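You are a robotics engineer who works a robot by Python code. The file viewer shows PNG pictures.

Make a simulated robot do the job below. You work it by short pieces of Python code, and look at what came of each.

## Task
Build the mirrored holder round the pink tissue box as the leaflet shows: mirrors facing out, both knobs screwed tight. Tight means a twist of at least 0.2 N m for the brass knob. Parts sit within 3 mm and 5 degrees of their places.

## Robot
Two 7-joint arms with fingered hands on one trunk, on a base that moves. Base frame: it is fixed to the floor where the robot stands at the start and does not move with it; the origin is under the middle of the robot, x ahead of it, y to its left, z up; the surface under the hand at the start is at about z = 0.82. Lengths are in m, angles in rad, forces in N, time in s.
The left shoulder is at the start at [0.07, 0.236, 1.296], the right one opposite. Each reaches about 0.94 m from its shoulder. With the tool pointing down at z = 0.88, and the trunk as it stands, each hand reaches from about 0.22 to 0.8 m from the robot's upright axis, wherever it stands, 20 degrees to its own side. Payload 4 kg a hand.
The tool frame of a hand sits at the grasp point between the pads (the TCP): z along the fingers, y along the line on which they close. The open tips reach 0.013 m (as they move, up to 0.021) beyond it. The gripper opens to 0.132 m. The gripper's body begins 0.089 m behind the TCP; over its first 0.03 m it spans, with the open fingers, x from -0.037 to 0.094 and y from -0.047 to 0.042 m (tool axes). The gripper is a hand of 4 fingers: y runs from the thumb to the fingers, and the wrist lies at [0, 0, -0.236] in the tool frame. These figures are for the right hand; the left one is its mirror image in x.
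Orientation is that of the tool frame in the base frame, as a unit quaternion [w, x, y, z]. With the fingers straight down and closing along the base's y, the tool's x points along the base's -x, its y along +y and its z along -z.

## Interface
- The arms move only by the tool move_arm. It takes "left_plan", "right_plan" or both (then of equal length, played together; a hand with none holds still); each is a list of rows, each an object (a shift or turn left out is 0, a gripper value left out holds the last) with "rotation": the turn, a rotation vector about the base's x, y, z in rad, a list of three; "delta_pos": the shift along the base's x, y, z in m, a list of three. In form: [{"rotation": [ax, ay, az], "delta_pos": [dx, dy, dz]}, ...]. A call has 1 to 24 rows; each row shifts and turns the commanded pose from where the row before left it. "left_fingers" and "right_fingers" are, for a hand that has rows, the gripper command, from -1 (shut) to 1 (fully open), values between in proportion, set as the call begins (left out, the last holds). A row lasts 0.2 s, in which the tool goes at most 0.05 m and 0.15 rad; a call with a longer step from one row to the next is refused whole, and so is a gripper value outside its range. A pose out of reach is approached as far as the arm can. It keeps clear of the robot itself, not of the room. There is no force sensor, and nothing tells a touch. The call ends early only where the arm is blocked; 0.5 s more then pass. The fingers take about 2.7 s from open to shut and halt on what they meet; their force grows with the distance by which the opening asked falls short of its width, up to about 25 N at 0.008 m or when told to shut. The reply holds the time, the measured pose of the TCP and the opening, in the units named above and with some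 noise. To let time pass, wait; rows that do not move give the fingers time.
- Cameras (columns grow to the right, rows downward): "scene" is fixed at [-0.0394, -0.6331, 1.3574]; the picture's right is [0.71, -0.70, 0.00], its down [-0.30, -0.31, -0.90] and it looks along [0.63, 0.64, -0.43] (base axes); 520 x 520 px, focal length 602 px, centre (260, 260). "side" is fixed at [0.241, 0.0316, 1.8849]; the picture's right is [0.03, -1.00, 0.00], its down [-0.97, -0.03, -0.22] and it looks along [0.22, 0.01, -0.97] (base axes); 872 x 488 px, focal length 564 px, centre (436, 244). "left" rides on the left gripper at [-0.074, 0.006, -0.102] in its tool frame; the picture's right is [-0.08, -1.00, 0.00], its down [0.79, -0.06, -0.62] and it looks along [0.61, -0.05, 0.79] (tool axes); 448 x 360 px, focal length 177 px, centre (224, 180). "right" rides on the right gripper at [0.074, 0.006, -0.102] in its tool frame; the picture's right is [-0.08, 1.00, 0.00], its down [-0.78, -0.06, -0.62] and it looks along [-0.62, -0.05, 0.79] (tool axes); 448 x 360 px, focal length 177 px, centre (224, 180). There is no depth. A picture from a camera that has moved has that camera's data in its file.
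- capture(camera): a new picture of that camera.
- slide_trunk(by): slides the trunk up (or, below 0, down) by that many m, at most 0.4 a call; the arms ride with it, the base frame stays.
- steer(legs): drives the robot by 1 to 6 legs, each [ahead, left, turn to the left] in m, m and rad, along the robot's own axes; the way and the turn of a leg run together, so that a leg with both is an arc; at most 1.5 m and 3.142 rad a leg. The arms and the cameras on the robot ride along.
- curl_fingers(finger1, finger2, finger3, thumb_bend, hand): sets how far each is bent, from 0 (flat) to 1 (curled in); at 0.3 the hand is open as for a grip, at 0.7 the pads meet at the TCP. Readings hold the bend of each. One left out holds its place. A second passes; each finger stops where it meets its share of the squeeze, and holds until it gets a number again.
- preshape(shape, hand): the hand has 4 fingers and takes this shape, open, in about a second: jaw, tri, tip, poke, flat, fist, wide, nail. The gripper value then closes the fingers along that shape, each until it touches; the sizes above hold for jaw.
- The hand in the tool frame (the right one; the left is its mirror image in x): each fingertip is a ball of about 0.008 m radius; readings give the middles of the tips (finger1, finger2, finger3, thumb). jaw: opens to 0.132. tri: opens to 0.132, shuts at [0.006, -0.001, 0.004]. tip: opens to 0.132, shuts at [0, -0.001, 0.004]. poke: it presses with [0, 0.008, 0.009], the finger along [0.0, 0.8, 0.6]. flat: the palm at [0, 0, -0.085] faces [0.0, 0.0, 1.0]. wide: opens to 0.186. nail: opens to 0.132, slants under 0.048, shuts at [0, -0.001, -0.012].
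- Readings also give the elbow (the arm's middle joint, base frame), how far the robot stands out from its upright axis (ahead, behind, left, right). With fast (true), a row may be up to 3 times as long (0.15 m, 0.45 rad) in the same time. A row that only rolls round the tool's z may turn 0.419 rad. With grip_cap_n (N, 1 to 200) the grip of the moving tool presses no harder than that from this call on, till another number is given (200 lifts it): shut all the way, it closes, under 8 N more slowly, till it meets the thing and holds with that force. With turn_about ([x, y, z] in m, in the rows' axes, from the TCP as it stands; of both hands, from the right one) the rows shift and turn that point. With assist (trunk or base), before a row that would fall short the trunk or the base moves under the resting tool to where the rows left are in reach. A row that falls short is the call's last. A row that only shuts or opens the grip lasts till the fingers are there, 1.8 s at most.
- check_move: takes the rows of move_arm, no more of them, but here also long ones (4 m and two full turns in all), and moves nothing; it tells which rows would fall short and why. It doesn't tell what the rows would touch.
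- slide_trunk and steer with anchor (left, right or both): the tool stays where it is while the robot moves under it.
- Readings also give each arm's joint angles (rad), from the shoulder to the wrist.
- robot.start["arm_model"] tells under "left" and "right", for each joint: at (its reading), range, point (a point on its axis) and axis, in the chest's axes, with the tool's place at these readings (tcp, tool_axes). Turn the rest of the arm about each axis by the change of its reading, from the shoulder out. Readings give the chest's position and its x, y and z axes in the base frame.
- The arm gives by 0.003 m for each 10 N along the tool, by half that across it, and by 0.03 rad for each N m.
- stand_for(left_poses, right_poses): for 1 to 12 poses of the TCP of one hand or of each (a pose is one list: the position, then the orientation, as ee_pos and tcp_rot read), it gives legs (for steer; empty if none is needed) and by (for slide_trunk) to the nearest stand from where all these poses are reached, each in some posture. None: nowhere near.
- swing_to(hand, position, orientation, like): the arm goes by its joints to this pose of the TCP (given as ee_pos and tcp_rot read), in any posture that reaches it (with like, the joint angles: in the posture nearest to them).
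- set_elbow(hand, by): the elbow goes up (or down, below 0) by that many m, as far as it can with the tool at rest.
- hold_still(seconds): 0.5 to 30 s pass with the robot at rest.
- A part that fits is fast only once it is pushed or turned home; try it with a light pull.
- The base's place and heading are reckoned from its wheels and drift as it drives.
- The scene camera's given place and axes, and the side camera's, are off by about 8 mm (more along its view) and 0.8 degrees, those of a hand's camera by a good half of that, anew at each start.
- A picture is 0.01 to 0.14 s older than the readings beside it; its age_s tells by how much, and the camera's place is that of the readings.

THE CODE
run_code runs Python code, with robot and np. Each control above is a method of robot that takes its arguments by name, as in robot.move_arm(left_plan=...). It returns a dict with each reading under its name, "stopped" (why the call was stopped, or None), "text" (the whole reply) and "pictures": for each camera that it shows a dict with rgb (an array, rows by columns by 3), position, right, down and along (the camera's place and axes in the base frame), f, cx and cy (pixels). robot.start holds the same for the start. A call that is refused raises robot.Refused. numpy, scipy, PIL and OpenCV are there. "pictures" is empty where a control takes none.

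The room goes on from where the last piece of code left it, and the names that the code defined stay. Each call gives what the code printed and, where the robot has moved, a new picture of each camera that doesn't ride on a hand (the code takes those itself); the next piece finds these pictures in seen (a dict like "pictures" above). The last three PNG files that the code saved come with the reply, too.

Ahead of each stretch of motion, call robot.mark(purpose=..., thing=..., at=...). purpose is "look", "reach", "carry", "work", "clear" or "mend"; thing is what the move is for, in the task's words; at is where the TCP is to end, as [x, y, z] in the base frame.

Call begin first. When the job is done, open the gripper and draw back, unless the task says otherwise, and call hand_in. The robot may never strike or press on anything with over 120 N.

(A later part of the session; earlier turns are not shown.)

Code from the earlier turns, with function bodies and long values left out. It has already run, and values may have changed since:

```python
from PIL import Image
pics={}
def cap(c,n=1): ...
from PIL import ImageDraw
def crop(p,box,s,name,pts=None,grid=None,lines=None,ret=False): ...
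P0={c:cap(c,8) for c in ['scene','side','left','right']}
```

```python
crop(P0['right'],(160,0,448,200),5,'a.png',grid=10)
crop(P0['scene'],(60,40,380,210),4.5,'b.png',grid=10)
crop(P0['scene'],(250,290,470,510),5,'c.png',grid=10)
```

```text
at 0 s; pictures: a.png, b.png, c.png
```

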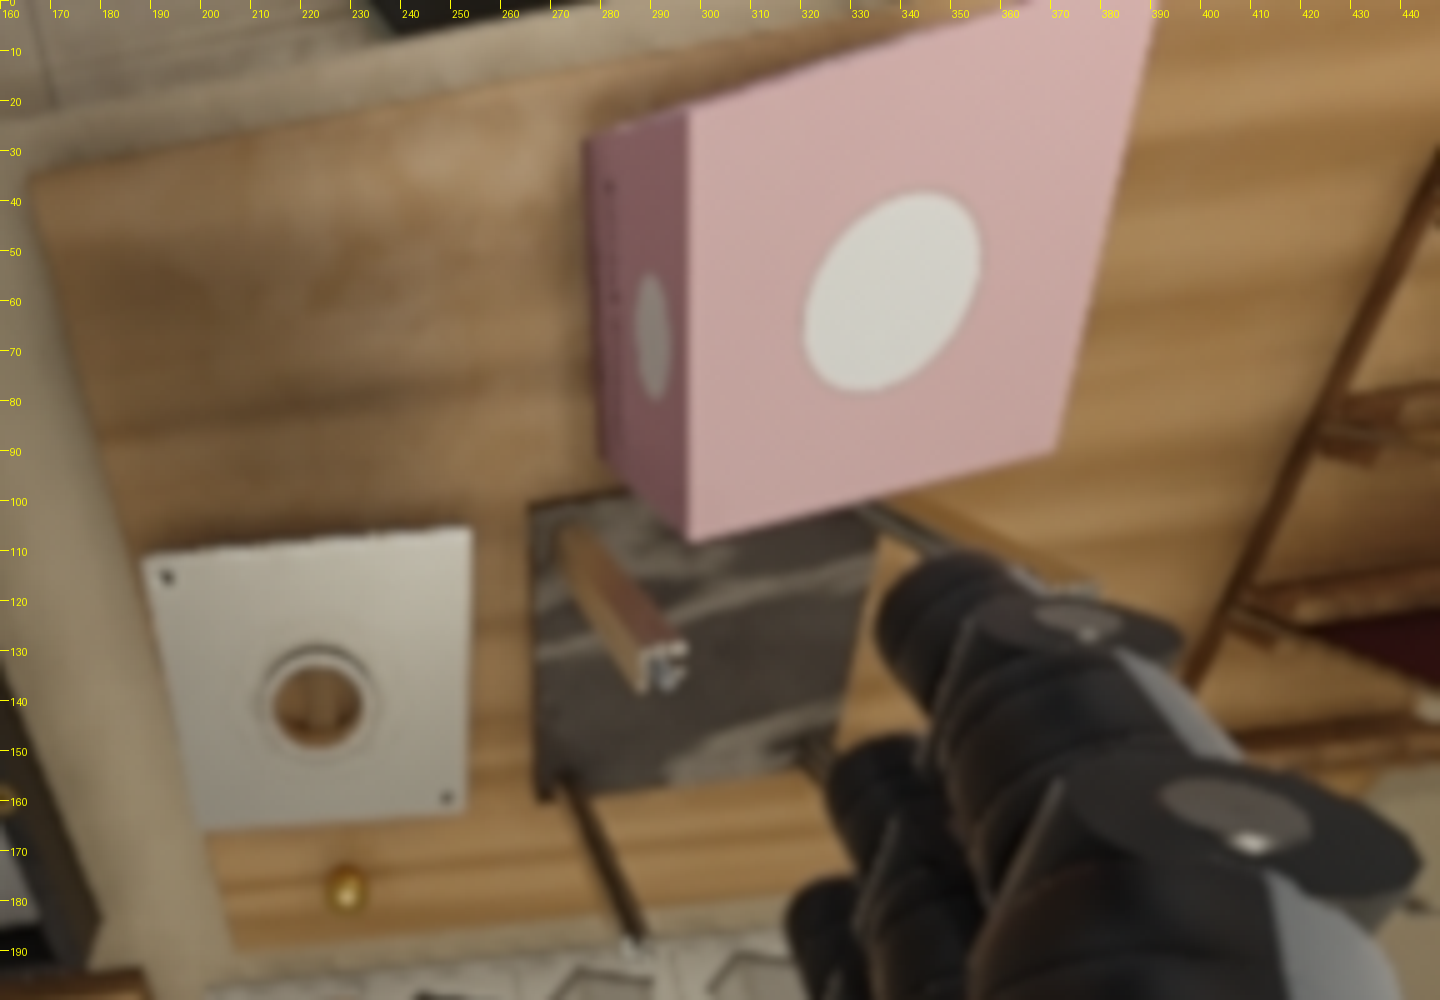

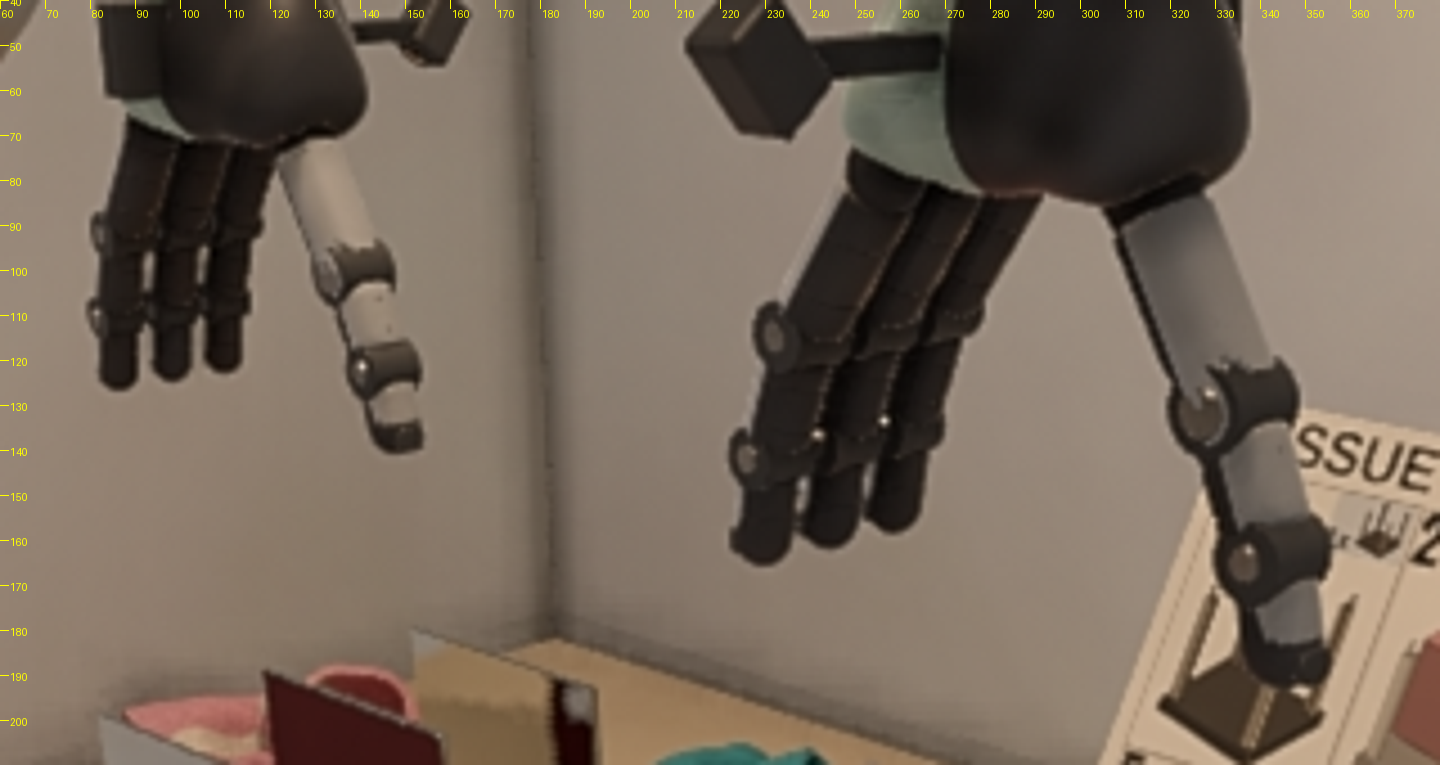

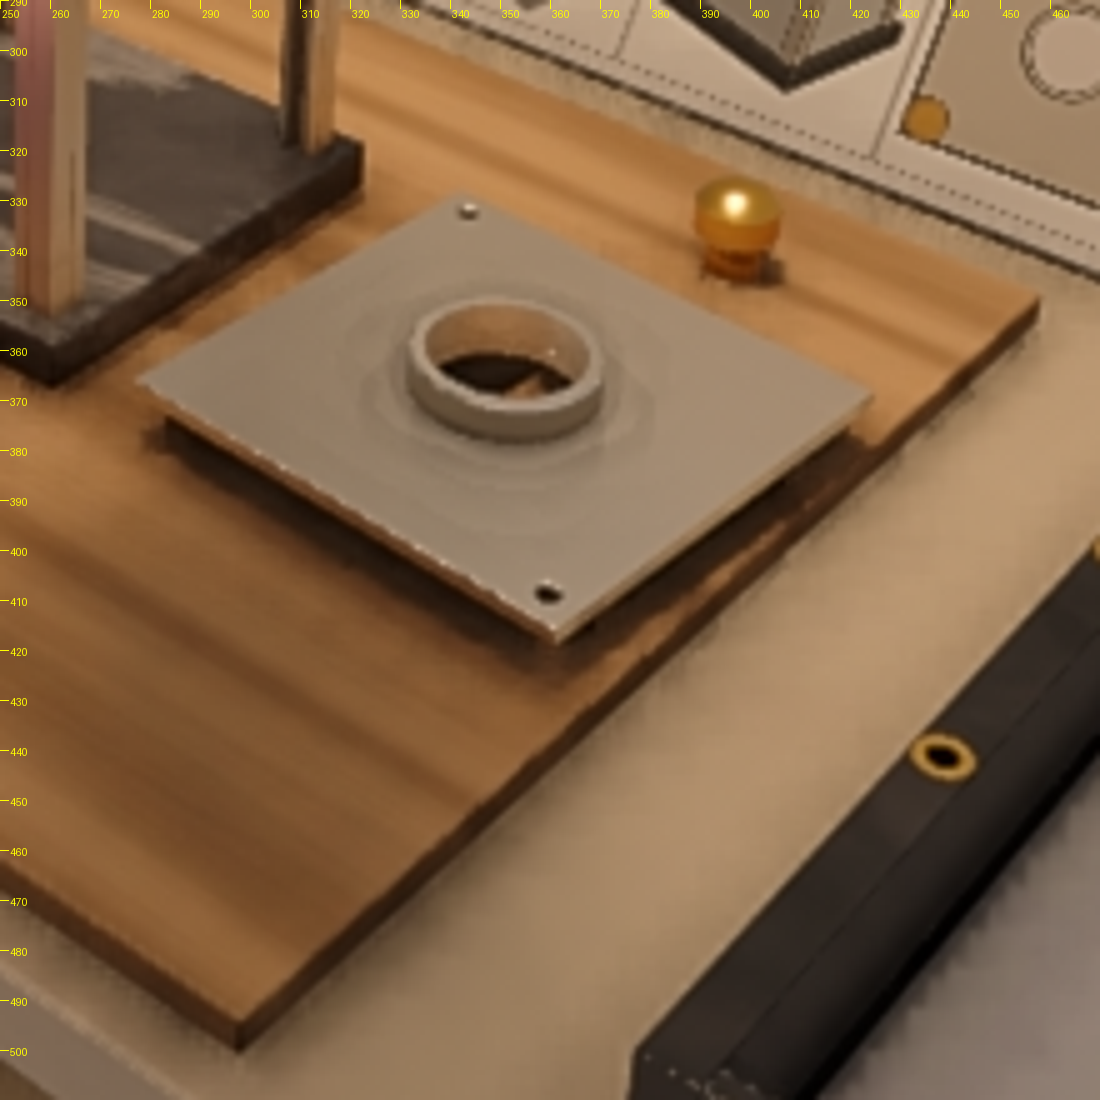

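```python
from scipy.spatial.transform import Rotation as Rot
from scipy.optimize import least_squares
np.set_printoptions(precision=4,suppress=True,linewidth=160)
def q2R(q): return Rot.from_quat([q[1],q[2],q[3],q[0]]).as_matrix()
def R2q(R):
    q=Rot.from_matrix(R).as_quat(); return np.array([q[3],q[0],q[1],q[2]])
def Rz(a): c,s=np.cos(a),np.sin(a); return np.array([[c,-s,0],[s,c,0],[0,0,1.]])
def rv(v): return Rot.from_rotvec(v).as_matrix()
def camRaw(p):
    R=np.array([p['right'],p['down'],p['along']],float).T
    U,S,Vt=np.linalg.svd(R); return np.array(p['position'],float),U@Vt
CAL={c:np.zeros(6) for c in ['scene','side','left','right']}
def camPose(p,c,cal=None):
    k=(cal or CAL)[c]; t,R=camRaw(p)
    return t+R@k[:3],R@rv(k[3:])
def proj(p,c,X,cal=None):
    t,R=camPose(p,c,cal); Y=(np.atleast_2d(X)-t)@R
    return np.c_[p['cx']+p['f']*Y[:,0]/Y[:,2],p['cy']+p['f']*Y[:,1]/Y[:,2]]
def ray(p,c,u,v):
    t,R=camPose(p,c); d=R@np.array([(u-p['cx'])/p['f'],(v-p['cy'])/p['f'],1]); return t,d/np.linalg.norm(d)
def onz(p,c,u,v,z):
    t,d=ray(p,c,u,v); return t+d*(z-t[2])/d[2]
def tips(r,h):
    return np.array(r[h+'_ee_pos'])+np.array(r[h+'_fingertips'])@q2R(r[h+'_tcp_rot']).T
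S0=robot.start
SG={'FL':(1,1),'FR':(1,-1),'NL':(-1,1),'NR':(-1,-1)}
par0=dict(zb=0.82,bx=0.39,by=-0.04,bya=0.1,bw=0.108,bh=0.127,
 ax=0.55,ay=-0.04,aya=0.05,aw=0.15,at=0.015,sp=0.065,sz=0.15,
 lx=.55,ly=-.22,lya=0,lw=.15,lz=0.012,lh=.065,
 mx=0.42,my=0.27,mya=0.05,md=0.075,mw=0.12,mz=0.14,
 m1=0,m2=0,m3=0,m4=0,n1=0,n2=0,n3=0,n4=0,
 d1x=.33,d1y=.33,d2x=.35,d2y=-.32,d3x=.7,d3y=-.3)
def model(q):
    M={}
    def sq(n,x,y,a,h,z):
        for k,(i,j) in SG.items(): M[n+k]=np.array([x,y,z])+Rz(a)@np.array([i*h,j*h,0])
    sq('bt',q['bx'],q['by'],q['bya'],q['bw']/2,q['zb']+q['bh']); sq('bb',q['bx'],q['by'],q['bya'],q['bw']/2,q['zb'])
    sq('at',q['ax'],q['ay'],q['aya'],q['aw']/2,q['zb']+q['at']); sq('ab',q['ax'],q['ay'],q['aya'],q['aw']/2,q['zb'])
    sq('st',q['ax'],q['ay'],q['aya'],q['sp'],q['zb']+q['sz'])
    sq('lt',q['lx'],q['ly'],q['lya'],q['lw']/2,q['zb']+q['lz']); sq('lh',q['lx'],q['ly'],q['lya'],q['lh'],q['zb']+q['lz'])
    for i in range(4):
        for s,n in((1,'L'),(-1,'R')):
            M[f'M{i+1}{n}']=np.array([q['mx'],q['my'],q['zb']+q['mz']])+Rz(q['mya'])@np.array([i*q['md']+q[f'm{i+1}'],s*q['mw']/2+q[f'n{i+1}'],0])
    for i,n in enumerate(['NL','NR','FR']): M['d'+n]=np.array([q[f'd{i+1}x'],q[f'd{i+1}y'],q['zb']])
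    for h in('left','right'):
        for i,t in enumerate(tips(S0,h)): M[f'{h}{i}']=t
    return M
OBS={'scene':dict(btFL=(179.6,269.1),btFR=(237.8,290.6),btNR=(183.2,323.7),btNL=(123,297.6),bbNL=(130.4,373.2),bbNR=(187.2,402.6),bbFR=(238,364.8),
 atFR=(322.6,319),abFR=(322.6,327),atNR=(260.4,359.6),abNR=(260.4,367.6),stFL=(254,210.3),stNR=(261,257.3),
 ltFL=(342.4,328),ltFR=(425,369.4),ltNR=(361.6,416.4),ltNL=(277.4,365.6),lhFL=(343.6,332.4),lhNR=(359.6,408.8),
 dNL=(10.4,299.4),dNR=(297.6,496),dFR=(458,349.4),M1L=(42.6,209.6),M1R=(81.4,227.6),M2L=(82.4,198.8),M3L=(118.8,189.2),M3R=(158.4,203.4),M4L=(151.4,179.8),M4R=(192.4,192.8),
 right0=(229.3,160),right1=(244.4,156),right2=(258.4,152.7),right3=(345.6,186.7),left2=(86.2,122.7),left1=(98,120.9),left0=(109.6,119.1),left3=(148,136.7)),
'side':dict(btFL=(446.2,248.7),btFR=(511.5,239.8),btNR=(522.2,304.5),btNL=(456.2,314.2),bbNL=(453.5,321),bbNR=(512.7,312.8),atFL=(435.2,172.3),atFR=(514.7,168.8),abNL=(439.2,251),
 ltFL=(534,169),ltNL=(535,243.7),ltNR=(614.2,245.8),lhFL=(539.2,173.8),lhNR=(608.5,240.3),M1L=(259.2,277),M1R=(331.8,274.8),M2L=(261.2,229.8),M2R=(332.5,227.5),M3R=(333.7,182),M4R=(333.8,138),dNL=(272.5,331.3),dNR=(624.2,319.7),dFR=(603.6,123.4),
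 right1=(564.5,228.2),right0=(564.8,245),right2=(564,211.7)),
'left':dict(M3L=(142.2,61.8),M3R=(244.2,64),M2L=(157.3,127.6),M2R=(239.3,128.9),M1L=(167.8,172),M1R=(236,172.7),btFL=(347.1,144.9),btFR=(417.6,139.8),btNR=(386.2,190),bbFL=(317.8,120.2),bbNL=(307.3,160.4),abFL=(346.7,12.2),abNL=(317.1,110),ltNL=(410.4,104.9)),
'right':dict(btNR=(297.8,21.6),btFR=(298,108.4),btFL=(371.2,90.2),bbNR=(276.6,28),bbFR=(280,91),ltNR=(188.6,111.6),ltNL=(254.2,105.4),ltFL=(253.2,162.4),ltFR=(200,166.2),lhNR=(193.4,115.4),lhFL=(249.2,159.6),dNR=(165.4,35.4),dFR=(207,190.4))}
keys=list(par0); cams=list(CAL)
def unpack(x): return dict(zip(keys,x[:len(keys)])),{c:x[len(keys)+6*i:len(keys)+6*i+6] for i,c in enumerate(cams)}
def res(x,show=False):
    q,cal=unpack(x); M=model(q); r=[]
    for c,o in OBS.items():
        e=proj(P0[c],c,[M[k] for k in o],cal)-np.array(list(o.values()))
        w=np.array([1/0.8 if k[:4] in('left','righ') else 1/0.4 for k in o])[:,None]
        r+=list((e*w).ravel())
        if show: print(c,{k:tuple(np.round(v,1).tolist()) for k,v in zip(o,e)})
    for c in cams:
        s=1 if c in('scene','side') else .55
        r+=list(cal[c]/(s*np.array([.005,.005,.008,.008,.008,.008])))
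    r+=[q[f'm{i}']/.001 for i in(1,2,3,4)]+[q[f'n{i}']/.001 for i in(1,2,3,4)]
    return np.array(r)
sol=least_squares(res,np.r_[list(par0.values()),np.zeros(24)],loss='soft_l1',x_scale=0.01)
Q,cal=unpack(sol.x); CAL.update(cal); res(sol.x,True)
sd=np.sqrt(np.diag(np.linalg.inv(sol.jac.T@sol.jac)))
for k,s in zip(keys,sd): print(k,round(Q[k],4),'+-',round(s,4))
print(CAL)
```

```text
scene {'btFL': (-0.3, -0.2), 'btFR': (0.2, -0.0), 'btNR': (0.3, 0.1), 'btNL': (-0.2, 0.0), 'bbNL': (-0.3, 0.0), 'bbNR': (0.1, 0.6), 'bbFR': (0.2, -0.2), 'atFR': (0.2, 0.1), 'abFR': (-0.5, 1.5), 'atNR': (0.2, -0.2), 'abNR': (0.0, 2.0), 'stFL': (-0.1, 0.0), 'stNR': (0.3, -0.0), 'ltFL': (0.1, -0.0), 'ltFR': (-0.1, -0.9), 'ltNR': (-0.3, -0.1), 'ltNL': (-0.5, 0.3), 'lhFL': (-0.1, 0.3), 'lhNR': (0.2, 0.3), 'dNL': (-0.3, -2.0), 'dNR': (0.4, -2.2), 'dFR': (0.1, -0.4), 'M1L': (0.1, 0.0), 'M1R': (-0.1, 0.2), 'M2L': (0.1, -0.2), 'M3L': (0.0, -0.6), 'M3R': (0.3, 0.2), 'M4L': (0.6, -0.4), 'M4R': (-0.3, 0.3), 'right0': (-0.3, 0.1), 'right1': (-0.6, 0.7), 'right2': (-0.5, -0.3), 'right3': (-0.1, -0.7), 'left2': (-0.1, 0.3), 'left1': (0.1, 0.5), 'left0': (0.3, -0.0), 'left3': (0.6, -0.1)}
side {'btFL': (0.2, 0.1), 'btFR': (-0.4, 0.3), 'btNR': (0.0, 0.3), 'btNL': (-0.4, -0.3), 'bbNL': (-0.0, -0.2), 'bbNR': (-0.4, -0.1), 'atFL': (0.2, 0.2), 'atFR': (-0.7, 0.2), 'abNL': (-0.0, 0.4), 'ltFL': (0.3, -0.3), 'ltNL': (0.1, -0.5), 'ltNR': (-0.1, -0.3), 'lhFL': (0.2, -0.1), 'lhNR': (0.2, -0.1), 'M1L': (-0.2, -0.1), 'M1R': (0.3, -0.1), 'M2L': (-0.3, -0.0), 'M2R': (0.2, 0.1), 'M3R': (-0.5, 0.2), 'M4R': (-0.1, 0.1), 'dNL': (0.3, -0.1), 'dNR': (-0.1, 0.4), 'dFR': (0.2, 0.3), 'right1': (0.1, -0.3), 'right0': (0.3, -0.2), 'right2': (0.4, -0.6)}
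left {'M3L': (0.4, 0.2), 'M3R': (-0.2, -0.4), 'M2L': (0.1, 0.1), 'M2R': (0.0, -0.1), 'M1L': (-0.4, 0.0), 'M1R': (0.2, 0.2), 'btFL': (0.9, 0.4), 'btFR': (0.0, 0.1), 'btNR': (-0.2, -0.1), 'bbFL': (0.1, -0.8), 'bbNL': (0.7, 0.9), 'abFL': (-0.0, -0.5), 'abNL': (-0.6, -1.0), 'ltNL': (-1.7, 5.0)}
right {'btNR': (0.2, 0.5), 'btFR': (-0.0, -0.3), 'btFL': (-0.1, -0.1), 'bbNR': (-0.1, -0.2), 'bbFR': (0.1, 0.5), 'ltNR': (-0.1, -0.0), 'ltNL': (-0.1, 0.5), 'ltFL': (-0.1, -0.0), 'ltFR': (-0.4, -0.2), 'lhNR': (0.2, 0.2), 'lhFL': (0.3, -0.1), 'dNR': (-0.1, -0.5), 'dFR': (0.2, -0.1)}
zb 0.8367 +- 0.0019
bx 0.407 +- 0.0008
by -0.0388 +- 0.001
bya 0.166 +- 0.0033
bw 0.1108 +- 0.0006
bh 0.1242 +- 0.0008
ax 0.5565 +- 0.0013
ay -0.0335 +- 0.0012
aya 0.0771 +- 0.0037
aw 0.153 +- 0.001
at 0.018 +- 0.001
sp 0.0638 +- 0.0009
sz 0.1728 +- 0.0012
lx 0.566 +- 0.0013
ly -0.2177 +- 0.0012
lya 0.0009 +- 0.0033
lw 0.1487 +- 0.0009
lz 0.0183 +- 0.0007
lh 0.0645 +- 0.0004
mx 0.3946 +- 0.0013
my 0.2689 +- 0.0024
mya 0.061 +- 0.0037
md 0.0794 +- 0.0007
mw 0.1186 +- 0.0008
mz 0.1489 +- 0.0011
m1 0.0002 +- 0.0009
m2 -0.0002 +- 0.0006
m3 -0.0002 +- 0.0007
m4 0.0002 +- 0.0009
n1 0.0002 +- 0.0007
n2 0.0001 +- 0.0006
n3 -0.0001 +- 0.0006
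n4 -0.0002 +- 0.0008
d1x 0.3142 +- 0.0012
d1y 0.3405 +- 0.003
d2x 0.354 +- 0.0015
d2y -0.3107 +- 0.0014
d3x 0.7478 +- 0.0022
d3y -0.2874 +- 0.0018
{'scene': array([ 0.0065, -0.0062,  0.0112,  0.0018, -0.0001, -0.0155]), 'side': array([-0.0054, -0.0069, -0.0051, -0.    ,  0.0015,  0.0029]), 'left': array([ 0.0018,  0.0028,  0.0011, -0.0021, -0.0063, -0.0004]), 'right': array([-0.0002,  0.0026,  0.0077,  0.0009, -0.011 ,  0.0021])}
at 0 s; pictures: none, as the robot has not moved
```

```python
ps=[robot.capture(camera='right') for i in range(6)]
print(ps[0]['text'],ps[0]['taken'])
for p in ps: p=p['pictures']['right']; print(p['position'],p['along'],p['age_s'])
RD=np.diag([-1.,1,-1])
def Rdown(yaw): return Rz(yaw)@RD
LAST=dict(S0)
def pose(h,r=None):
    r=r or LAST; return np.array(r[h+'_ee_pos'],float),q2R(r[h+'_tcp_rot'])
def yawof(R): return np.arctan2(-R[0,1],R[1,1])
def rows_to(p0,R0,wps,step=0.04,rstep=0.13):
    rows=[]
    for w in wps:
        p1,R1=np.array(w[0],float),w[1]; st=w[2] if len(w)>2 else step
        d=p1-p0; a=Rot.from_matrix(R1@R0.T).as_rotvec()
        n=max(1,int(np.ceil(max(np.linalg.norm(d)/st,np.linalg.norm(a)/rstep)-1e-9)))
        rows+=[dict(delta_pos=(d/n).tolist(),rotation=(a/n).tolist())]*n
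        p0,R0=p1,R1
    return rows
def chk(h,wps):
    p,R=pose(h); rows=[]
    for p1,R1 in wps:
        p1=np.array(p1,float)
        rows.append(dict(delta_pos=(p1-p).tolist(),rotation=Rot.from_matrix(R1@R.T).as_rotvec().tolist())); p,R=p1,R1
    r=robot.check_move(**{h+'_plan':rows}); return r
r=chk('right',[([.407,-.039,1.0],Rdown(.166)),([.407,-.039,.94],Rdown(.166)),([.407,-.039,1.12],Rdown(.166)),([.556,-.034,1.12],Rdown(.077)),([.556,-.034,.955],Rdown(.077)),([.556,-.034,1.05],Rdown(.077)),([.566,-.25,1.05],Rdown(1.57)),([.566,-.218,.865],Rdown(1.57)),([.566,-.218,1.04],Rdown(1.57)),([.556,-.034,1.04],Rdown(1.65))])
print(r)
H=np.pi/2
r=chk('left',[([.553,.279,1.03],Rdown(H+.06)),([.553,.279,.975],Rdown(H+.06)),([.553,.279,1.145],Rdown(H+.06)),([.62,-.03,1.145],Rdown(H+.077)),([.62,-.03,.985],Rdown(H+.077)),([.62,-.03,1.05],Rdown(H+.077)),([.474,.274,1.03],Rdown(H+.06)),([.474,.274,1.145],Rdown(H+.06)),([.55,.03,1.145],Rdown(.077)),([.55,.03,.985],Rdown(.077)),([.55,.03,1.05],Rdown(.077)),([.632,.283,1.03],Rdown(H+.06)),([.632,.283,1.145],Rdown(H+.06)),([.56,-.1,1.145],Rdown(2*H+.077)),([.56,-.1,.985],Rdown(2*H+.077)),([.56,-.1,1.05],Rdown(2*H+.077)),([.395,.27,1.03],Rdown(H+.06)),([.395,.27,1.145],Rdown(H+.06)),([.49,-.04,1.145],Rdown(H+.077))])
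print(r)
```

```text
taken 
[ 0.3663 -0.1964  1.273 ] [ 0.6152 -0.0482 -0.7869] 0.106
[ 0.3663 -0.1964  1.273 ] [ 0.6152 -0.0482 -0.7869] 0.106
[ 0.3663 -0.1964  1.273 ] [ 0.6152 -0.0482 -0.7869] 0.106
[ 0.3663 -0.1964  1.273 ] [ 0.6152 -0.0482 -0.7869] 0.106
[ 0.3663 -0.1964  1.273 ] [ 0.6152 -0.0482 -0.7869] 0.106
[ 0.3663 -0.1964  1.273 ] [ 0.6152 -0.0482 -0.7869] 0.106
{'stopped': None, 'text': 'right hand would fall short: row 1, 2, 3, 4, 5, 6, 7, 8, 9, 10 (row 1: joint 1, 2, 5 at its end (1 is at the shoulder); short by 0.12 m and 0.087 rad; another posture of the arm reaches the last pose; with assist the robot looks for a place from which the rows are in reach)\nright fingertips at the last pose, as now bent (base frame): [[0.483, -0.063, 1.035], [0.481, -0.04, 1.035], [0.479, -0.017, 1.035], [0.63, -0.029, 1.036]]', 'right hand would fall short': 'row 1, 2, 3, 4, 5, 6, 7, 8, 9, 10 (row 1: joint 1, 2, 5 at its end (1 is at the shoulder); short by 0.12 m and 0.087 rad; another posture of the arm reaches the last pose; with assist the robot looks for a place from which the rows are in reach)', 'right fingertips at the last pose, as now bent (base frame)': [[0.483, -0.063, 1.035], [0.481, -0.04, 1.035], [0.479, -0.017, 1.035], [0.63, -0.029, 1.036]], 'pictures': {}}
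{'stopped': None, 'text': 'every row is in reach\nleft fingertips at the last pose, as now bent (base frame): [[0.412, -0.022, 1.141], [0.414, -0.045, 1.141], [0.416, -0.068, 1.141], [0.564, -0.033, 1.142]]', 'every row is in reach': '', 'left fingertips at the last pose, as now bent (base frame)': [[0.412, -0.022, 1.141], [0.414, -0.045, 1.141], [0.416, -0.068, 1.141], [0.564, -0.033, 1.142]], 'pictures': {}}
at 0 s; pictures: scene, side
```

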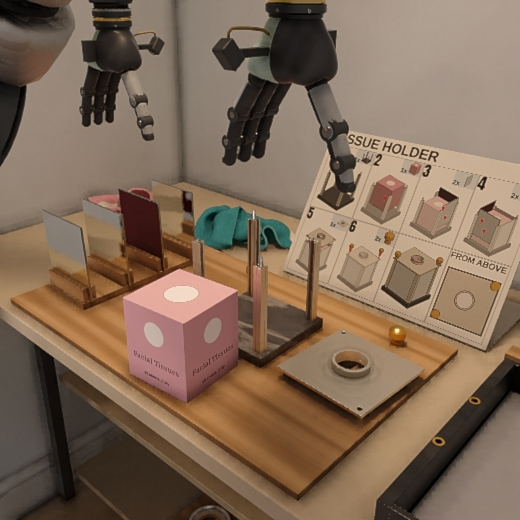

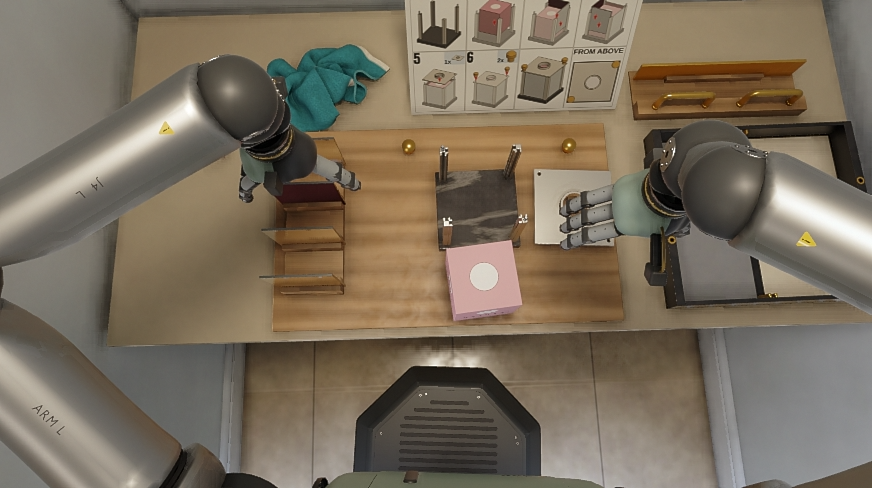

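```python
AM=S0['arm_model']
def fk(h,q,r=None,full=False):
    r=r or LAST; m=AM[h]; R=np.eye(3); t=np.zeros(3); pts=[]
    for i in range(7):
        a=np.array(m['axis'][i]); a/=np.linalg.norm(a); p=np.array(m['point'][i])
        pts.append(R@p+t)
        Ri=rv(a*(q[i]-m['at'][i])); ti=p-Ri@p
        t=R@ti+t; R=R@Ri
    C=np.array(r['chest axes']).T; c=np.array(r['chest position'])
    P=C@(R@np.array(m['tcp'])+t)+c; RR=C@R@np.array(m['tool_axes']).T
    if full: return P,RR,np.array(pts)@C.T+c
    return P,RR
LO,HI=np.array(AM['left']['range']).T
def ik(h,p,R,q0,w=0.002,dz=0):
    p=np.array(p,float)-[0,0,dz]
    def f(q):
        P,RR=fk(h,q); return np.r_[(P-p),0.3*Rot.from_matrix(RR@R.T).as_rotvec(),w*(q-q0)]
    s=least_squares(f,np.clip(q0,LO+.03,HI-.03),bounds=(LO+.02,HI-.02)); return s.x,np.linalg.norm(s.fun[:6])
q0=np.array(S0['right_joint angles'])
T=[([.407,-.039,1.0],.166),([.407,-.039,.94],.166),([.556,-.034,1.12],.077),([.556,-.034,.955],.077),([.566,-.25,1.05],1.57),([.566,-.218,.865],1.57),([.556,-.034,1.04],1.65),([.68,-.21,.86],0),([.5,-.1,1.02],0)]
for qq in (q0,np.array([2.215,.731,-1.995,1.871,-1.3,.45,2.0])):
  for p,y in T:
    q,e=ik('right',p,Rdown(y),qq); print(p,y,q.round(2),round(e,4),fk('right',q,full=True)[2][3].round(2))
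  print()
print(chk('left',[([.407,-.039,1.03],Rdown(.166)),([.407,-.039,.94],Rdown(.166)),([.407,-.039,1.12],Rdown(.166)),([.556,-.034,1.12],Rdown(.077)),([.556,-.034,.955],Rdown(.077))])['text'])
print(chk('right',[([.566,-.25,1.05],Rdown(1.57)),([.566,-.218,.865],Rdown(1.57)),([.566,-.218,1.04],Rdown(1.57)),([.556,-.034,1.04],Rdown(1.65))])['text'])
print(robot.stand_for(right_poses=[list(p)+R2q(Rdown(y)).tolist() for p,y in T]))
```

```text
[0.407, -0.039, 1.0] 0.166 [-1.13  2.55  1.17  2.27 -1.07  0.16  1.49] 0.0719 [ 0.35 -0.41  1.41]
[0.407, -0.039, 0.94] 0.166 [-1.13  2.55  0.98  2.27 -0.9   0.05  1.43] 0.0901 [ 0.35 -0.41  1.41]
[0.556, -0.034, 1.12] 0.077 [-1.13  2.55  1.39  1.87 -1.29  0.33  1.25] 0.0957 [ 0.35 -0.4   1.42]
[0.556, -0.034, 0.955] 0.077 [-1.13  2.55  0.98  1.96 -0.87  0.16  1.28] 0.1213 [ 0.35 -0.41  1.41]
[0.566, -0.25, 1.05] 1.57 [-1.01  2.55  0.9   1.65 -1.2   0.42 -0.59] 0.0001 [ 0.34 -0.41  1.44]
[0.566, -0.218, 0.865] 1.57 [-1.13  2.55  0.59  1.81 -0.68  0.17 -0.44] 0.0643 [ 0.35 -0.42  1.4 ]
[0.556, -0.034, 1.04] 1.65 [-1.13  2.55  1.19  1.92 -1.09  0.25 -0.29] 0.1014 [ 0.35 -0.41  1.41]
[0.68, -0.21, 0.86] 0 [-1.13  2.55  0.59  1.64 -0.61  0.23  1.04] 0.1276 [ 0.35 -0.42  1.4 ]
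[0.5, -0.1, 1.02] 0 [-1.13  2.55  1.14  2.   -1.16  0.24  1.39] 0.0456 [ 0.35 -0.41  1.41]

[0.407, -0.039, 1.0] 0.166 [ 2.    0.27 -1.98  2.09 -1.12  0.22  1.61] 0.0 [ 0.39 -0.3   1.43]
[0.407, -0.039, 0.94] 0.166 [ 1.88  0.24 -2.06  2.04 -1.07  0.09  1.58] 0.0 [ 0.4  -0.29  1.39]
[0.556, -0.034, 1.12] 0.077 [ 2.2   0.13 -2.11  1.5  -1.17  0.65  1.26] 0.0 [ 0.36 -0.25  1.49]
[0.556, -0.034, 0.955] 0.077 [ 1.9   0.11 -2.19  1.5  -1.02  0.37  1.31] 0.0 [ 0.4  -0.25  1.39]
[0.566, -0.25, 1.05] 1.57 [ 2.29  0.47 -2.55  1.7  -0.9   0.55 -0.46] 0.0001 [ 0.33 -0.38  1.49]
[0.566, -0.218, 0.865] 1.57 [ 1.88  0.37 -2.55  1.57 -0.71  0.29 -0.39] 0.0 [ 0.39 -0.34  1.37]
[0.556, -0.034, 1.04] 1.65 [ 2.22  0.02 -2.41  1.59 -0.74  0.63 -0.09] 0.0 [ 0.36 -0.22  1.49]
[0.68, -0.21, 0.86] 0 [ 1.68  0.15 -2.55  0.92 -0.77  0.61  0.98] 0.0001 [ 0.42 -0.27  1.31]
[0.5, -0.1, 1.02] 0 [ 2.04  0.38 -2.08  1.85 -1.14  0.33  1.43] 0.0 [ 0.37 -0.34  1.43]

every row is in reach
left fingertips at the last pose, as now bent (base frame): [[0.571, 0.042, 0.951], [0.548, 0.04, 0.951], [0.525, 0.039, 0.951], [0.56, -0.109, 0.952]]
right hand would fall short: row 2, 3, 4 (row 2: joint 1, 2 at its end (1 is at the shoulder); short by 0.111 m and 0.0 rad; another posture of the arm reaches the last pose; with assist the robot looks for a place from which the rows are in reach)
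right fingertips at the last pose, as now bent (base frame): [[0.483, -0.063, 1.035], [0.481, -0.04, 1.035], [0.479, -0.017, 1.035], [0.63, -0.029, 1.036]]
{'stopped': None, 'text': 'legs: [[0.075, 0.0, 0.0]]\nby: 0.0', 'legs': [[0.075, 0.0, 0.0]], 'by': 0.0, 'pictures': {}}
at 0 s; pictures: scene, side
```

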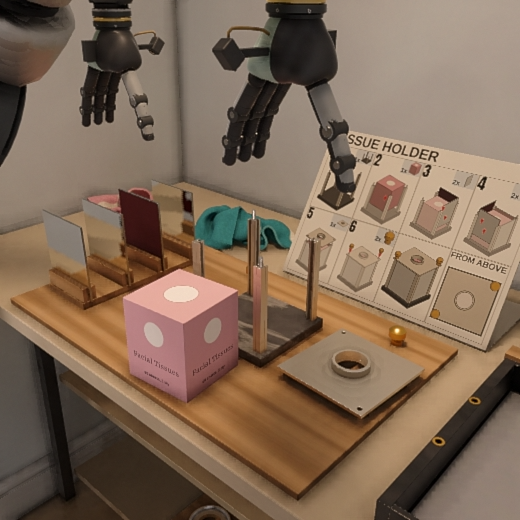

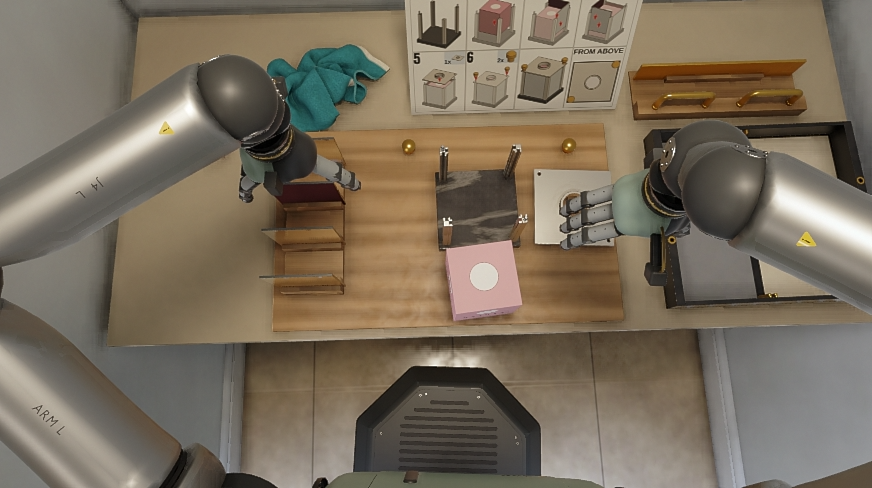

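```python
for tgt in ([.407,-.039,1.10],[.42,-.10,1.10],[.42,-.16,1.12]):
  q1,e=ik('right',tgt,Rdown(.166),np.array([2.2,.6,-2.0,2.0,-1.3,.4,1.6])); print(q1.round(2),e)
  for s in np.linspace(0,1,9):
    P,RR,pts=fk('right',q0+(q1-q0)*s,full=True); print(round(s,2),P.round(3),RR[:,2].round(2),pts[3].round(2))
```

```text
[ 2.17  0.32 -1.85  2.09 -1.22  0.45  1.6 ] 4.015525277567195e-06
0.0 [ 0.436 -0.203  1.172] [ 0.  0. -1.] [ 0.23 -0.41  1.55]
0.12 [ 0.447 -0.31   1.21 ] [ 0.16  0.14 -0.98] [ 0.13 -0.49  1.52]
0.25 [ 0.439 -0.358  1.2  ] [ 0.26  0.34 -0.9 ] [ 0.07 -0.55  1.45]
0.38 [ 0.444 -0.333  1.17 ] [ 0.29  0.56 -0.78] [ 0.07 -0.58  1.35]
0.5 [ 0.457 -0.246  1.153] [ 0.19  0.73 -0.66] [ 0.13 -0.58  1.28]
0.62 [ 0.451 -0.135  1.154] [ 0.01  0.78 -0.62] [ 0.23 -0.54  1.25]
0.75 [ 0.419 -0.042  1.15 ] [-0.16  0.67 -0.72] [ 0.31 -0.48  1.29]
0.88 [ 0.391 -0.006  1.124] [-0.18  0.39 -0.9 ] [ 0.36 -0.41  1.38]
1.0 [ 0.407 -0.039  1.1  ] [-0.  0. -1.] [ 0.35 -0.32  1.48]
[ 2.2   0.48 -1.91  2.14 -1.24  0.44  1.47] 1.890199335359723e-06
0.0 [ 0.436 -0.203  1.172] [ 0.  0. -1.] [ 0.23 -0.41  1.55]
0.12 [ 0.444 -0.313  1.208] [ 0.15  0.12 -0.98] [ 0.13 -0.49  1.53]
0.25 [ 0.432 -0.366  1.199] [ 0.25  0.3  -0.92] [ 0.07 -0.54  1.46]
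0.38 [ 0.433 -0.347  1.166] [ 0.28  0.5  -0.82] [ 0.06 -0.58  1.37]
0.5 [ 0.444 -0.271  1.142] [ 0.2   0.67 -0.71] [ 0.11 -0.58  1.29]
0.62 [ 0.443 -0.172  1.137] [ 0.04  0.73 -0.68] [ 0.2  -0.56  1.27]
0.75 [ 0.422 -0.09   1.131] [-0.11  0.64 -0.76] [ 0.28 -0.51  1.3 ]
0.88 [ 0.404 -0.061  1.111] [-0.14  0.38 -0.91] [ 0.33 -0.45  1.38]
1.0 [ 0.42 -0.1   1.1 ] [ 0.  0. -1.] [ 0.34 -0.37  1.48]
[ 2.28  0.65 -1.96  2.19 -1.3   0.48  1.33] 5.83592555819812e-06
0.0 [ 0.436 -0.203  1.172] [ 0.  0. -1.] [ 0.23 -0.41  1.55]
0.12 [ 0.441 -0.316  1.21 ] [ 0.15  0.09 -0.99] [ 0.13 -0.48  1.54]
0.25 [ 0.424 -0.372  1.203] [ 0.24  0.25 -0.94] [ 0.06 -0.54  1.47]
0.38 [ 0.419 -0.362  1.171] [ 0.27  0.45 -0.85] [ 0.05 -0.57  1.38]
0.5 [ 0.428 -0.297  1.146] [ 0.21  0.62 -0.76] [ 0.09 -0.58  1.31]
0.62 [ 0.43  -0.211  1.137] [ 0.07  0.68 -0.73] [ 0.17 -0.57  1.28]
0.75 [ 0.418 -0.14   1.131] [-0.07  0.6  -0.8 ] [ 0.25 -0.54  1.31]
0.88 [ 0.407 -0.119  1.12 ] [-0.11  0.36 -0.93] [ 0.3  -0.48  1.38]
1.0 [ 0.42 -0.16  1.12] [ 0. -0. -1.] [ 0.3  -0.42  1.48]
at 0 s; pictures: none, as the robot has not moved
```

```python
VIEWS={}   # name -> (cam, picture, readings)
for c in P0: VIEWS[c+'0']=(c,P0[c],dict(S0))
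def upd(r):
    global LAST
    LAST={k:v for k,v in r.items() if k!='pictures'}
    return r
def snap(tag,cs=('scene','side','left','right')):
    for c in cs: VIEWS[c+tag]=(c,cap(c),dict(LAST))
def show(h):
    p,R=pose(h); print(h,p,'yaw',round(yawof(R),4),'z',R[:,2],'gap',LAST[h+'_finger_gap'],'q',LAST[h+'_joint angles'],'t',LAST['clock'],'stopped',LAST['stopped'])
tgt=[.407,-.039,1.07]
q1,e=ik('right',tgt,Rdown(.166),np.array([2.15,.4,-2.0,2.0,-1.2,.4,1.6]))
robot.mark(purpose='reach',thing='pink tissue box',at=[.407,-.039,.94])
r=upd(robot.swing_to(hand='right',position=tgt,orientation=R2q(Rdown(.166)).tolist(),like=q1.tolist()))
print(r['text'])
snap('1')
crop(VIEWS['right1'][1],(0,0,448,360),3,'a.png',grid=20)
```

```text
Traceback (most recent call last):
  File "code9", line 15, in <module>
    r=upd(robot.swing_to(hand='right',position=tgt,orientation=R2q(Rdown(.166)).tolist(),like=q1.tolist()))
          ~~~~~~~~~~~~~~^^^^^^^^^^^^^^^^^^^^^^^^^^^^^^^^^^^^^^^^^^^^^^^^^^^^^^^^^^^^^^^^^^^^^^^^^^^^^^^^^^
Refused: it found no way there; nothing moved
at 0 s; pictures: scene, side
```

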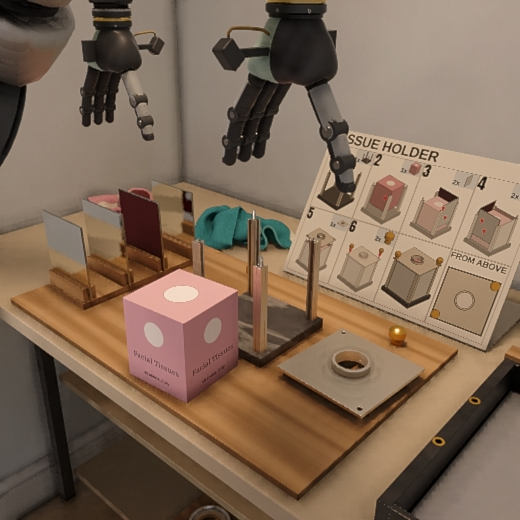

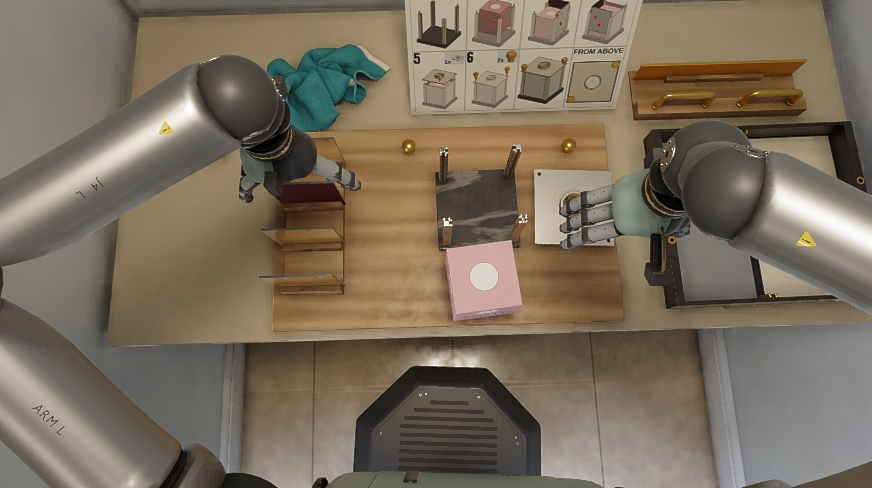

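```python
done=False
for tgt in ([.407,-.039,1.07],[.41,-.06,1.09],[.42,-.10,1.10],[.42,-.14,1.11]):
  for seed in ([2.15,.6,-1.7,2.0,-1.35,.3,1.6],[2.0,.6,-1.5,2.0,-1.4,.2,1.7],[2.2,.4,-2.0,2.0,-1.2,.4,1.6]):
    q1,e=ik('right',tgt,Rdown(.166),np.array(seed))
    try:
        r=upd(robot.swing_to(hand='right',position=tgt,orientation=R2q(Rdown(.166)).tolist(),like=q1.tolist())); done=True; break
    except robot.Refused as ex: print(tgt,q1.round(2),ex)
  if done: break
if done:
    print(r['text']); snap('1')
    crop(VIEWS['right1'][1],(0,0,448,360),3,'a.png',grid=20)
```

```text
[0.407, -0.039, 1.07] [ 2.    0.34 -1.76  2.08 -1.33  0.34  1.58] it found no way there; nothing moved
[0.407, -0.039, 1.07] [ 1.91  0.35 -1.65  2.07 -1.45  0.3   1.56] it found no way there; nothing moved
[0.407, -0.039, 1.07] [ 2.16  0.3  -1.93  2.1  -1.14  0.4   1.62] it found no way there; nothing moved
[0.41, -0.06, 1.09] [ 2.05  0.4  -1.75  2.1  -1.36  0.38  1.54] it found no way there; nothing moved
[0.41, -0.06, 1.09] [ 1.97  0.41 -1.66  2.09 -1.45  0.35  1.53] it found no way there; nothing moved
[0.41, -0.06, 1.09] [ 2.2   0.37 -1.93  2.12 -1.16  0.44  1.58] it found no way there; nothing moved
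[0.42, -0.1, 1.1] [ 2.07  0.51 -1.77  2.13 -1.39  0.4   1.44] it found no way there; nothing moved
[0.42, -0.1, 1.1] [ 2.02  0.52 -1.7   2.12 -1.45  0.38  1.43] it found no way there; nothing moved
[0.42, -0.1, 1.1] [ 2.24  0.47 -1.97  2.14 -1.19  0.46  1.48] it found no way there; nothing moved
[0.42, -0.14, 1.11] [ 2.11  0.62 -1.78  2.17 -1.42  0.42  1.36] it found no way there; nothing moved
[0.42, -0.14, 1.11] [ 2.08  0.63 -1.75  2.16 -1.45  0.41  1.36] it found no way there; nothing moved
[0.42, -0.14, 1.11] [ 2.29  0.58 -2.    2.18 -1.22  0.48  1.39] it found no way there; nothing moved
at 0 s; pictures: scene, side
```

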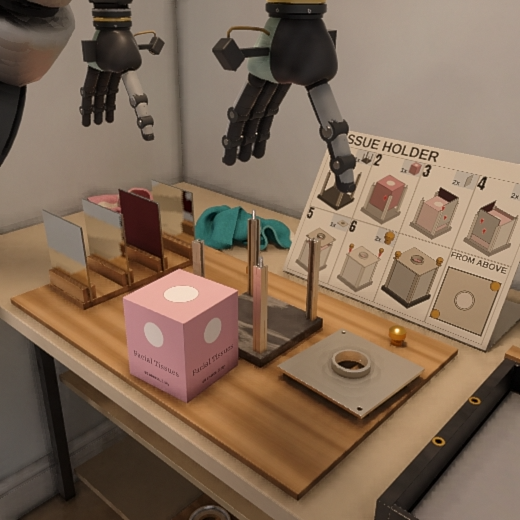

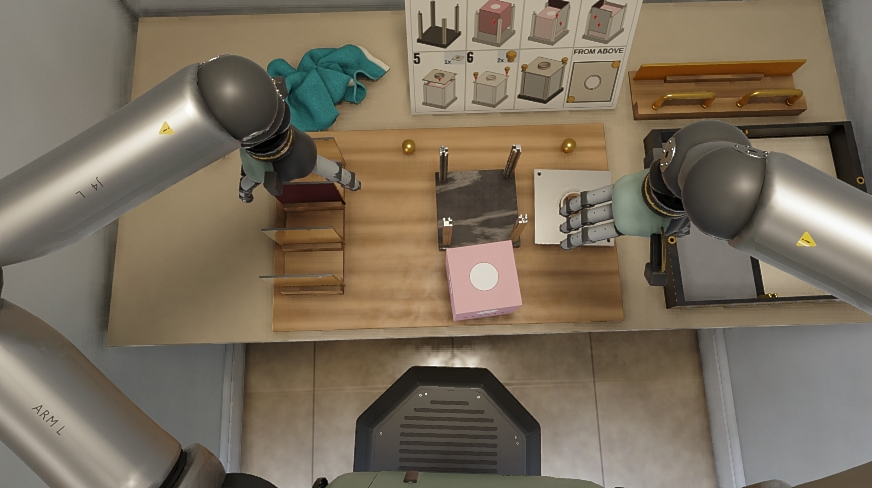

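```python
done=False
for tgt in ([.407,-.039,1.07],[.41,-.06,1.09]):
    try:
        r=upd(robot.swing_to(hand='right',position=tgt,orientation=R2q(Rdown(.166)).tolist())); done=True; break
    except robot.Refused as ex: print(tgt,ex)
if done:
    print(r['text']); snap('1')
    crop(VIEWS['right1'][1],(0,0,448,360),3,'a.png',grid=20)
```

```text
[0.407, -0.039, 1.07] it found no way there; nothing moved
[0.41, -0.06, 1.09] it found no way there; nothing moved
at 0 s; pictures: scene, side
```

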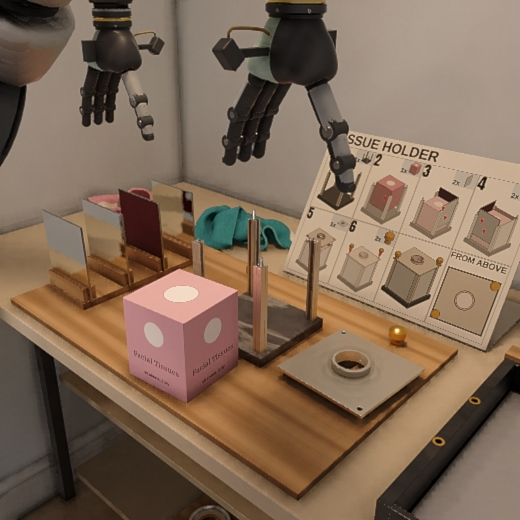

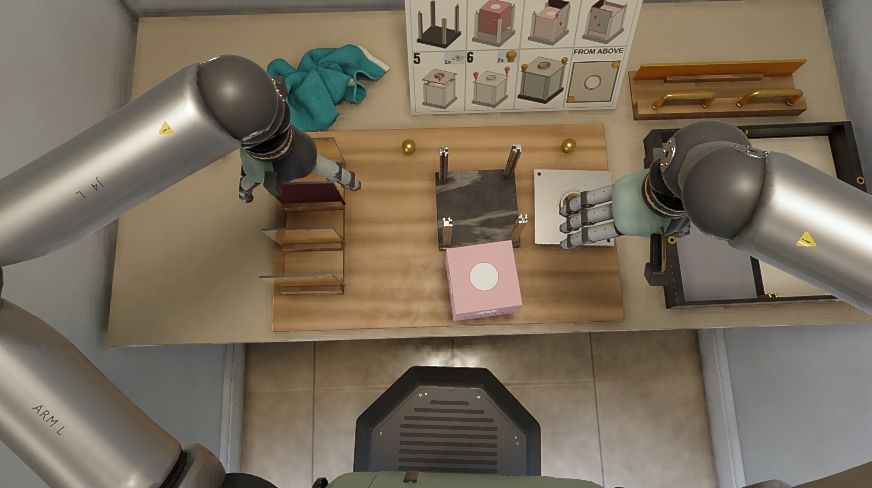

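```python
def dev(q0,q1,h='right'):
    Ps=[fk(h,q0+(q1-q0)*s) for s in np.linspace(0,1,21)]
    A,B=Ps[0][0],Ps[-1][0]; d=B-A
    ds=[np.linalg.norm(P-(A+d*np.clip((P-A)@d/(d@d),0,1))) for P,_ in Ps]
    d2=[np.linalg.norm(P-(A+d*s)) for (P,_),s in zip(Ps,np.linspace(0,1,21))]
    return round(max(ds),3),round(max(d2),3),'sink',round(min(A[2],B[2])-min(P[2] for P,_ in Ps),3),'tilt',round(max(np.arccos(-R[2,2]) for _,R in Ps),2)
for tgt,y in (([.42,-.14,1.11],.166),([.566,-.25,1.05],1.57),([.566,-.30,1.08],1.57),([.566,-.30,1.08],0),([.52,-.30,1.08],1.57),([.50,-.33,1.08],1.2),([.45,-.35,1.1],1.0)):
  for seed in ([2.3,.6,-2.3,1.8,-1.1,.5,0],[2.1,.8,-1.9,1.8,-1.4,.4,0]):
    q1,e=ik('right',tgt,Rdown(y),np.array(seed)); print(tgt,y,q1.round(2),round(e,4),dev(q0,q1))
```

```text
code12:7: RuntimeWarning: invalid value encountered in arccos
  return round(max(ds),3),round(max(d2),3),'sink',round(min(A[2],B[2])-min(P[2] for P,_ in Ps),3),'tilt',round(max(np.arccos(-R[2,2]) for _,R in Ps),2)
[0.42, -0.14, 1.11] 0.166 [ 2.33  0.56 -2.06  2.19 -1.17  0.49  1.4 ] 0.0 (np.float64(0.166), np.float64(0.186), 'sink', np.float64(0.003), 'tilt', np.float64(nan))
[0.42, -0.14, 1.11] 0.166 [ 2.09  0.63 -1.75  2.16 -1.44  0.41  1.36] 0.0 (np.float64(0.178), np.float64(0.199), 'sink', np.float64(0.003), 'tilt', np.float64(nan))
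[0.566, -0.25, 1.05] 1.57 [ 2.24  0.52 -2.44  1.69 -1.01  0.51 -0.51] 0.0 (np.float64(0.201), np.float64(0.201), 'sink', np.float64(0.038), 'tilt', np.float64(nan))
[0.566, -0.25, 1.05] 1.57 [ 2.03  0.64 -2.08  1.63 -1.33  0.35 -0.64] 0.0 (np.float64(0.226), np.float64(0.227), 'sink', np.float64(0.032), 'tilt', np.float64(nan))
[0.566, -0.3, 1.08] 1.57 [ 2.32  0.58 -2.51  1.66 -1.05  0.57 -0.64] 0.0 (np.float64(0.184), np.float64(0.194), 'sink', np.float64(0.054), 'tilt', np.float64(nan))
[0.566, -0.3, 1.08] 1.57 [ 2.1   0.72 -2.1   1.59 -1.4   0.38 -0.77] 0.0 (np.float64(0.21), np.float64(0.222), 'sink', np.float64(0.045), 'tilt', np.float64(nan))
[0.566, -0.3, 1.08] 0 [ 2.2   0.67 -2.29  1.62 -1.26  0.47  0.85] 0.0 (np.float64(0.2), np.float64(0.211), 'sink', np.float64(0.048), 'tilt', np.float64(nan))
[0.566, -0.3, 1.08] 0 [ 2.06  0.74 -2.03  1.58 -1.45  0.35  0.78] 0.0 (np.float64(0.214), np.float64(0.227), 'sink', np.float64(0.045), 'tilt', np.float64(nan))
[0.52, -0.3, 1.08] 1.57 [ 2.39  0.69 -2.48  1.85 -1.1   0.49 -0.58] 0.0 (np.float64(0.172), np.float64(0.19), 'sink', np.float64(0.037), 'tilt', np.float64(nan))
[0.52, -0.3, 1.08] 1.57 [ 2.12  0.84 -2.05  1.8  -1.44  0.34 -0.68] 0.0 (np.float64(0.196), np.float64(0.214), 'sink', np.float64(0.03), 'tilt', np.float64(nan))
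[0.5, -0.33, 1.08] 1.2 [ 2.41  0.8  -2.47  1.9  -1.18  0.45 -0.28] 0.0 (np.float64(0.159), np.float64(0.191), 'sink', np.float64(0.035), 'tilt', np.float64(nan))
[0.5, -0.33, 1.08] 1.2 [ 2.18  0.93 -2.1   1.86 -1.45  0.33 -0.34] 0.0 (np.float64(0.176), np.float64(0.209), 'sink', np.float64(0.029), 'tilt', np.float64(nan))
[0.45, -0.35, 1.1] 1.0 [ 2.54  0.96 -2.46  2.05 -1.31  0.43 -0.09] 0.0 (np.float64(0.129), np.float64(0.19), 'sink', np.float64(0.03), 'tilt', np.float64(nan))
[0.45, -0.35, 1.1] 1.0 [ 2.4   1.03 -2.26  2.03 -1.45  0.38 -0.12] 0.0 (np.float64(0.137), np.float64(0.198), 'sink', np.float64(0.028), 'tilt', np.float64(nan))
at 0 s; pictures: none, as the robot has not moved
```

```python
done=False
for tgt,y in (([.52,-.30,1.08],1.57),([.50,-.33,1.08],1.3),([.47,-.33,1.1],1.1),([.45,-.35,1.1],1.0),([.42,-.35,1.1],0.9),([.40,-.35,1.08],0.9),([.42,-.30,1.1],0.7)):
  for seed in ([2.3,.6,-2.3,1.8,-1.1,.5,0],[2.1,.8,-1.9,1.8,-1.4,.4,0]):
    q1,e=ik('right',tgt,Rdown(y),np.array(seed))
    robot.mark(purpose='reach',thing='lid (waiting spot beside it, clear of the other hand)',at=tgt)
    try:
        r=upd(robot.swing_to(hand='right',position=tgt,orientation=R2q(Rdown(y)).tolist(),like=q1.tolist())); done=True; break
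    except robot.Refused as ex: print(tgt,q1.round(2),ex)
  if done: break
if done:
    print(tgt,y); print(r['text']); snap('1')
    crop(VIEWS['right1'][1],(0,0,448,360),3,'a.png',grid=20)
```

```text
[0.52, -0.3, 1.08] 1.57
clock: 7.0
left_ee_pos: [0.5065, 0.2392, 1.1293]
left_tcp_rot: [-0.001, 0.0, 1.0, 0.0]
left_finger_gap: 0.1319
left_shape: jaw
left_bend: [0.3, 0.3, 0.3, 0.3]
left_fingertips: [[-0.0231, 0.0742, 0.0047], [0.0003, 0.0743, 0.0054], [0.0235, 0.074, 0.0048], [0.0, -0.0767, 0.0041]]
left_joint angles: [2.211, 0.735, -1.99, 1.871, -1.468, 0.45, -2.08]
left_elbow: [0.3009, 0.449, 1.4514]
right_ee_pos: [0.5191, -0.2996, 1.0781]
right_tcp_rot: [0.002, -0.706, 0.708, 0.001]
right_finger_gap: 0.1317
right_shape: jaw
right_bend: [0.3, 0.3, 0.3, 0.3]
right_fingertips: [[0.023, 0.0741, 0.0051], [0.0, 0.0742, 0.0053], [-0.0229, 0.0742, 0.0043], [0.0002, -0.0756, 0.0038]]
right_joint angles: [2.37, 0.728, -2.428, 1.864, -1.148, 0.464, -0.585]
right_elbow: [0.2758, -0.4496, 1.4744]
trunk travel left (down, up): [-0.775, 0.165]
robot x, y, heading: [-0.0011, -0.0025, 0.004]
stands out: [0.607, 0.288, 0.525, 0.536]
chest position: [0.004, 0.0002, 1.2951]
chest axes: [[1.0, 0.0, -0.0036], [0.0, 1.0, 0.0001], [0.0036, -0.0001, 1.0]]
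at 7 s; pictures: scene, side, a.png
```

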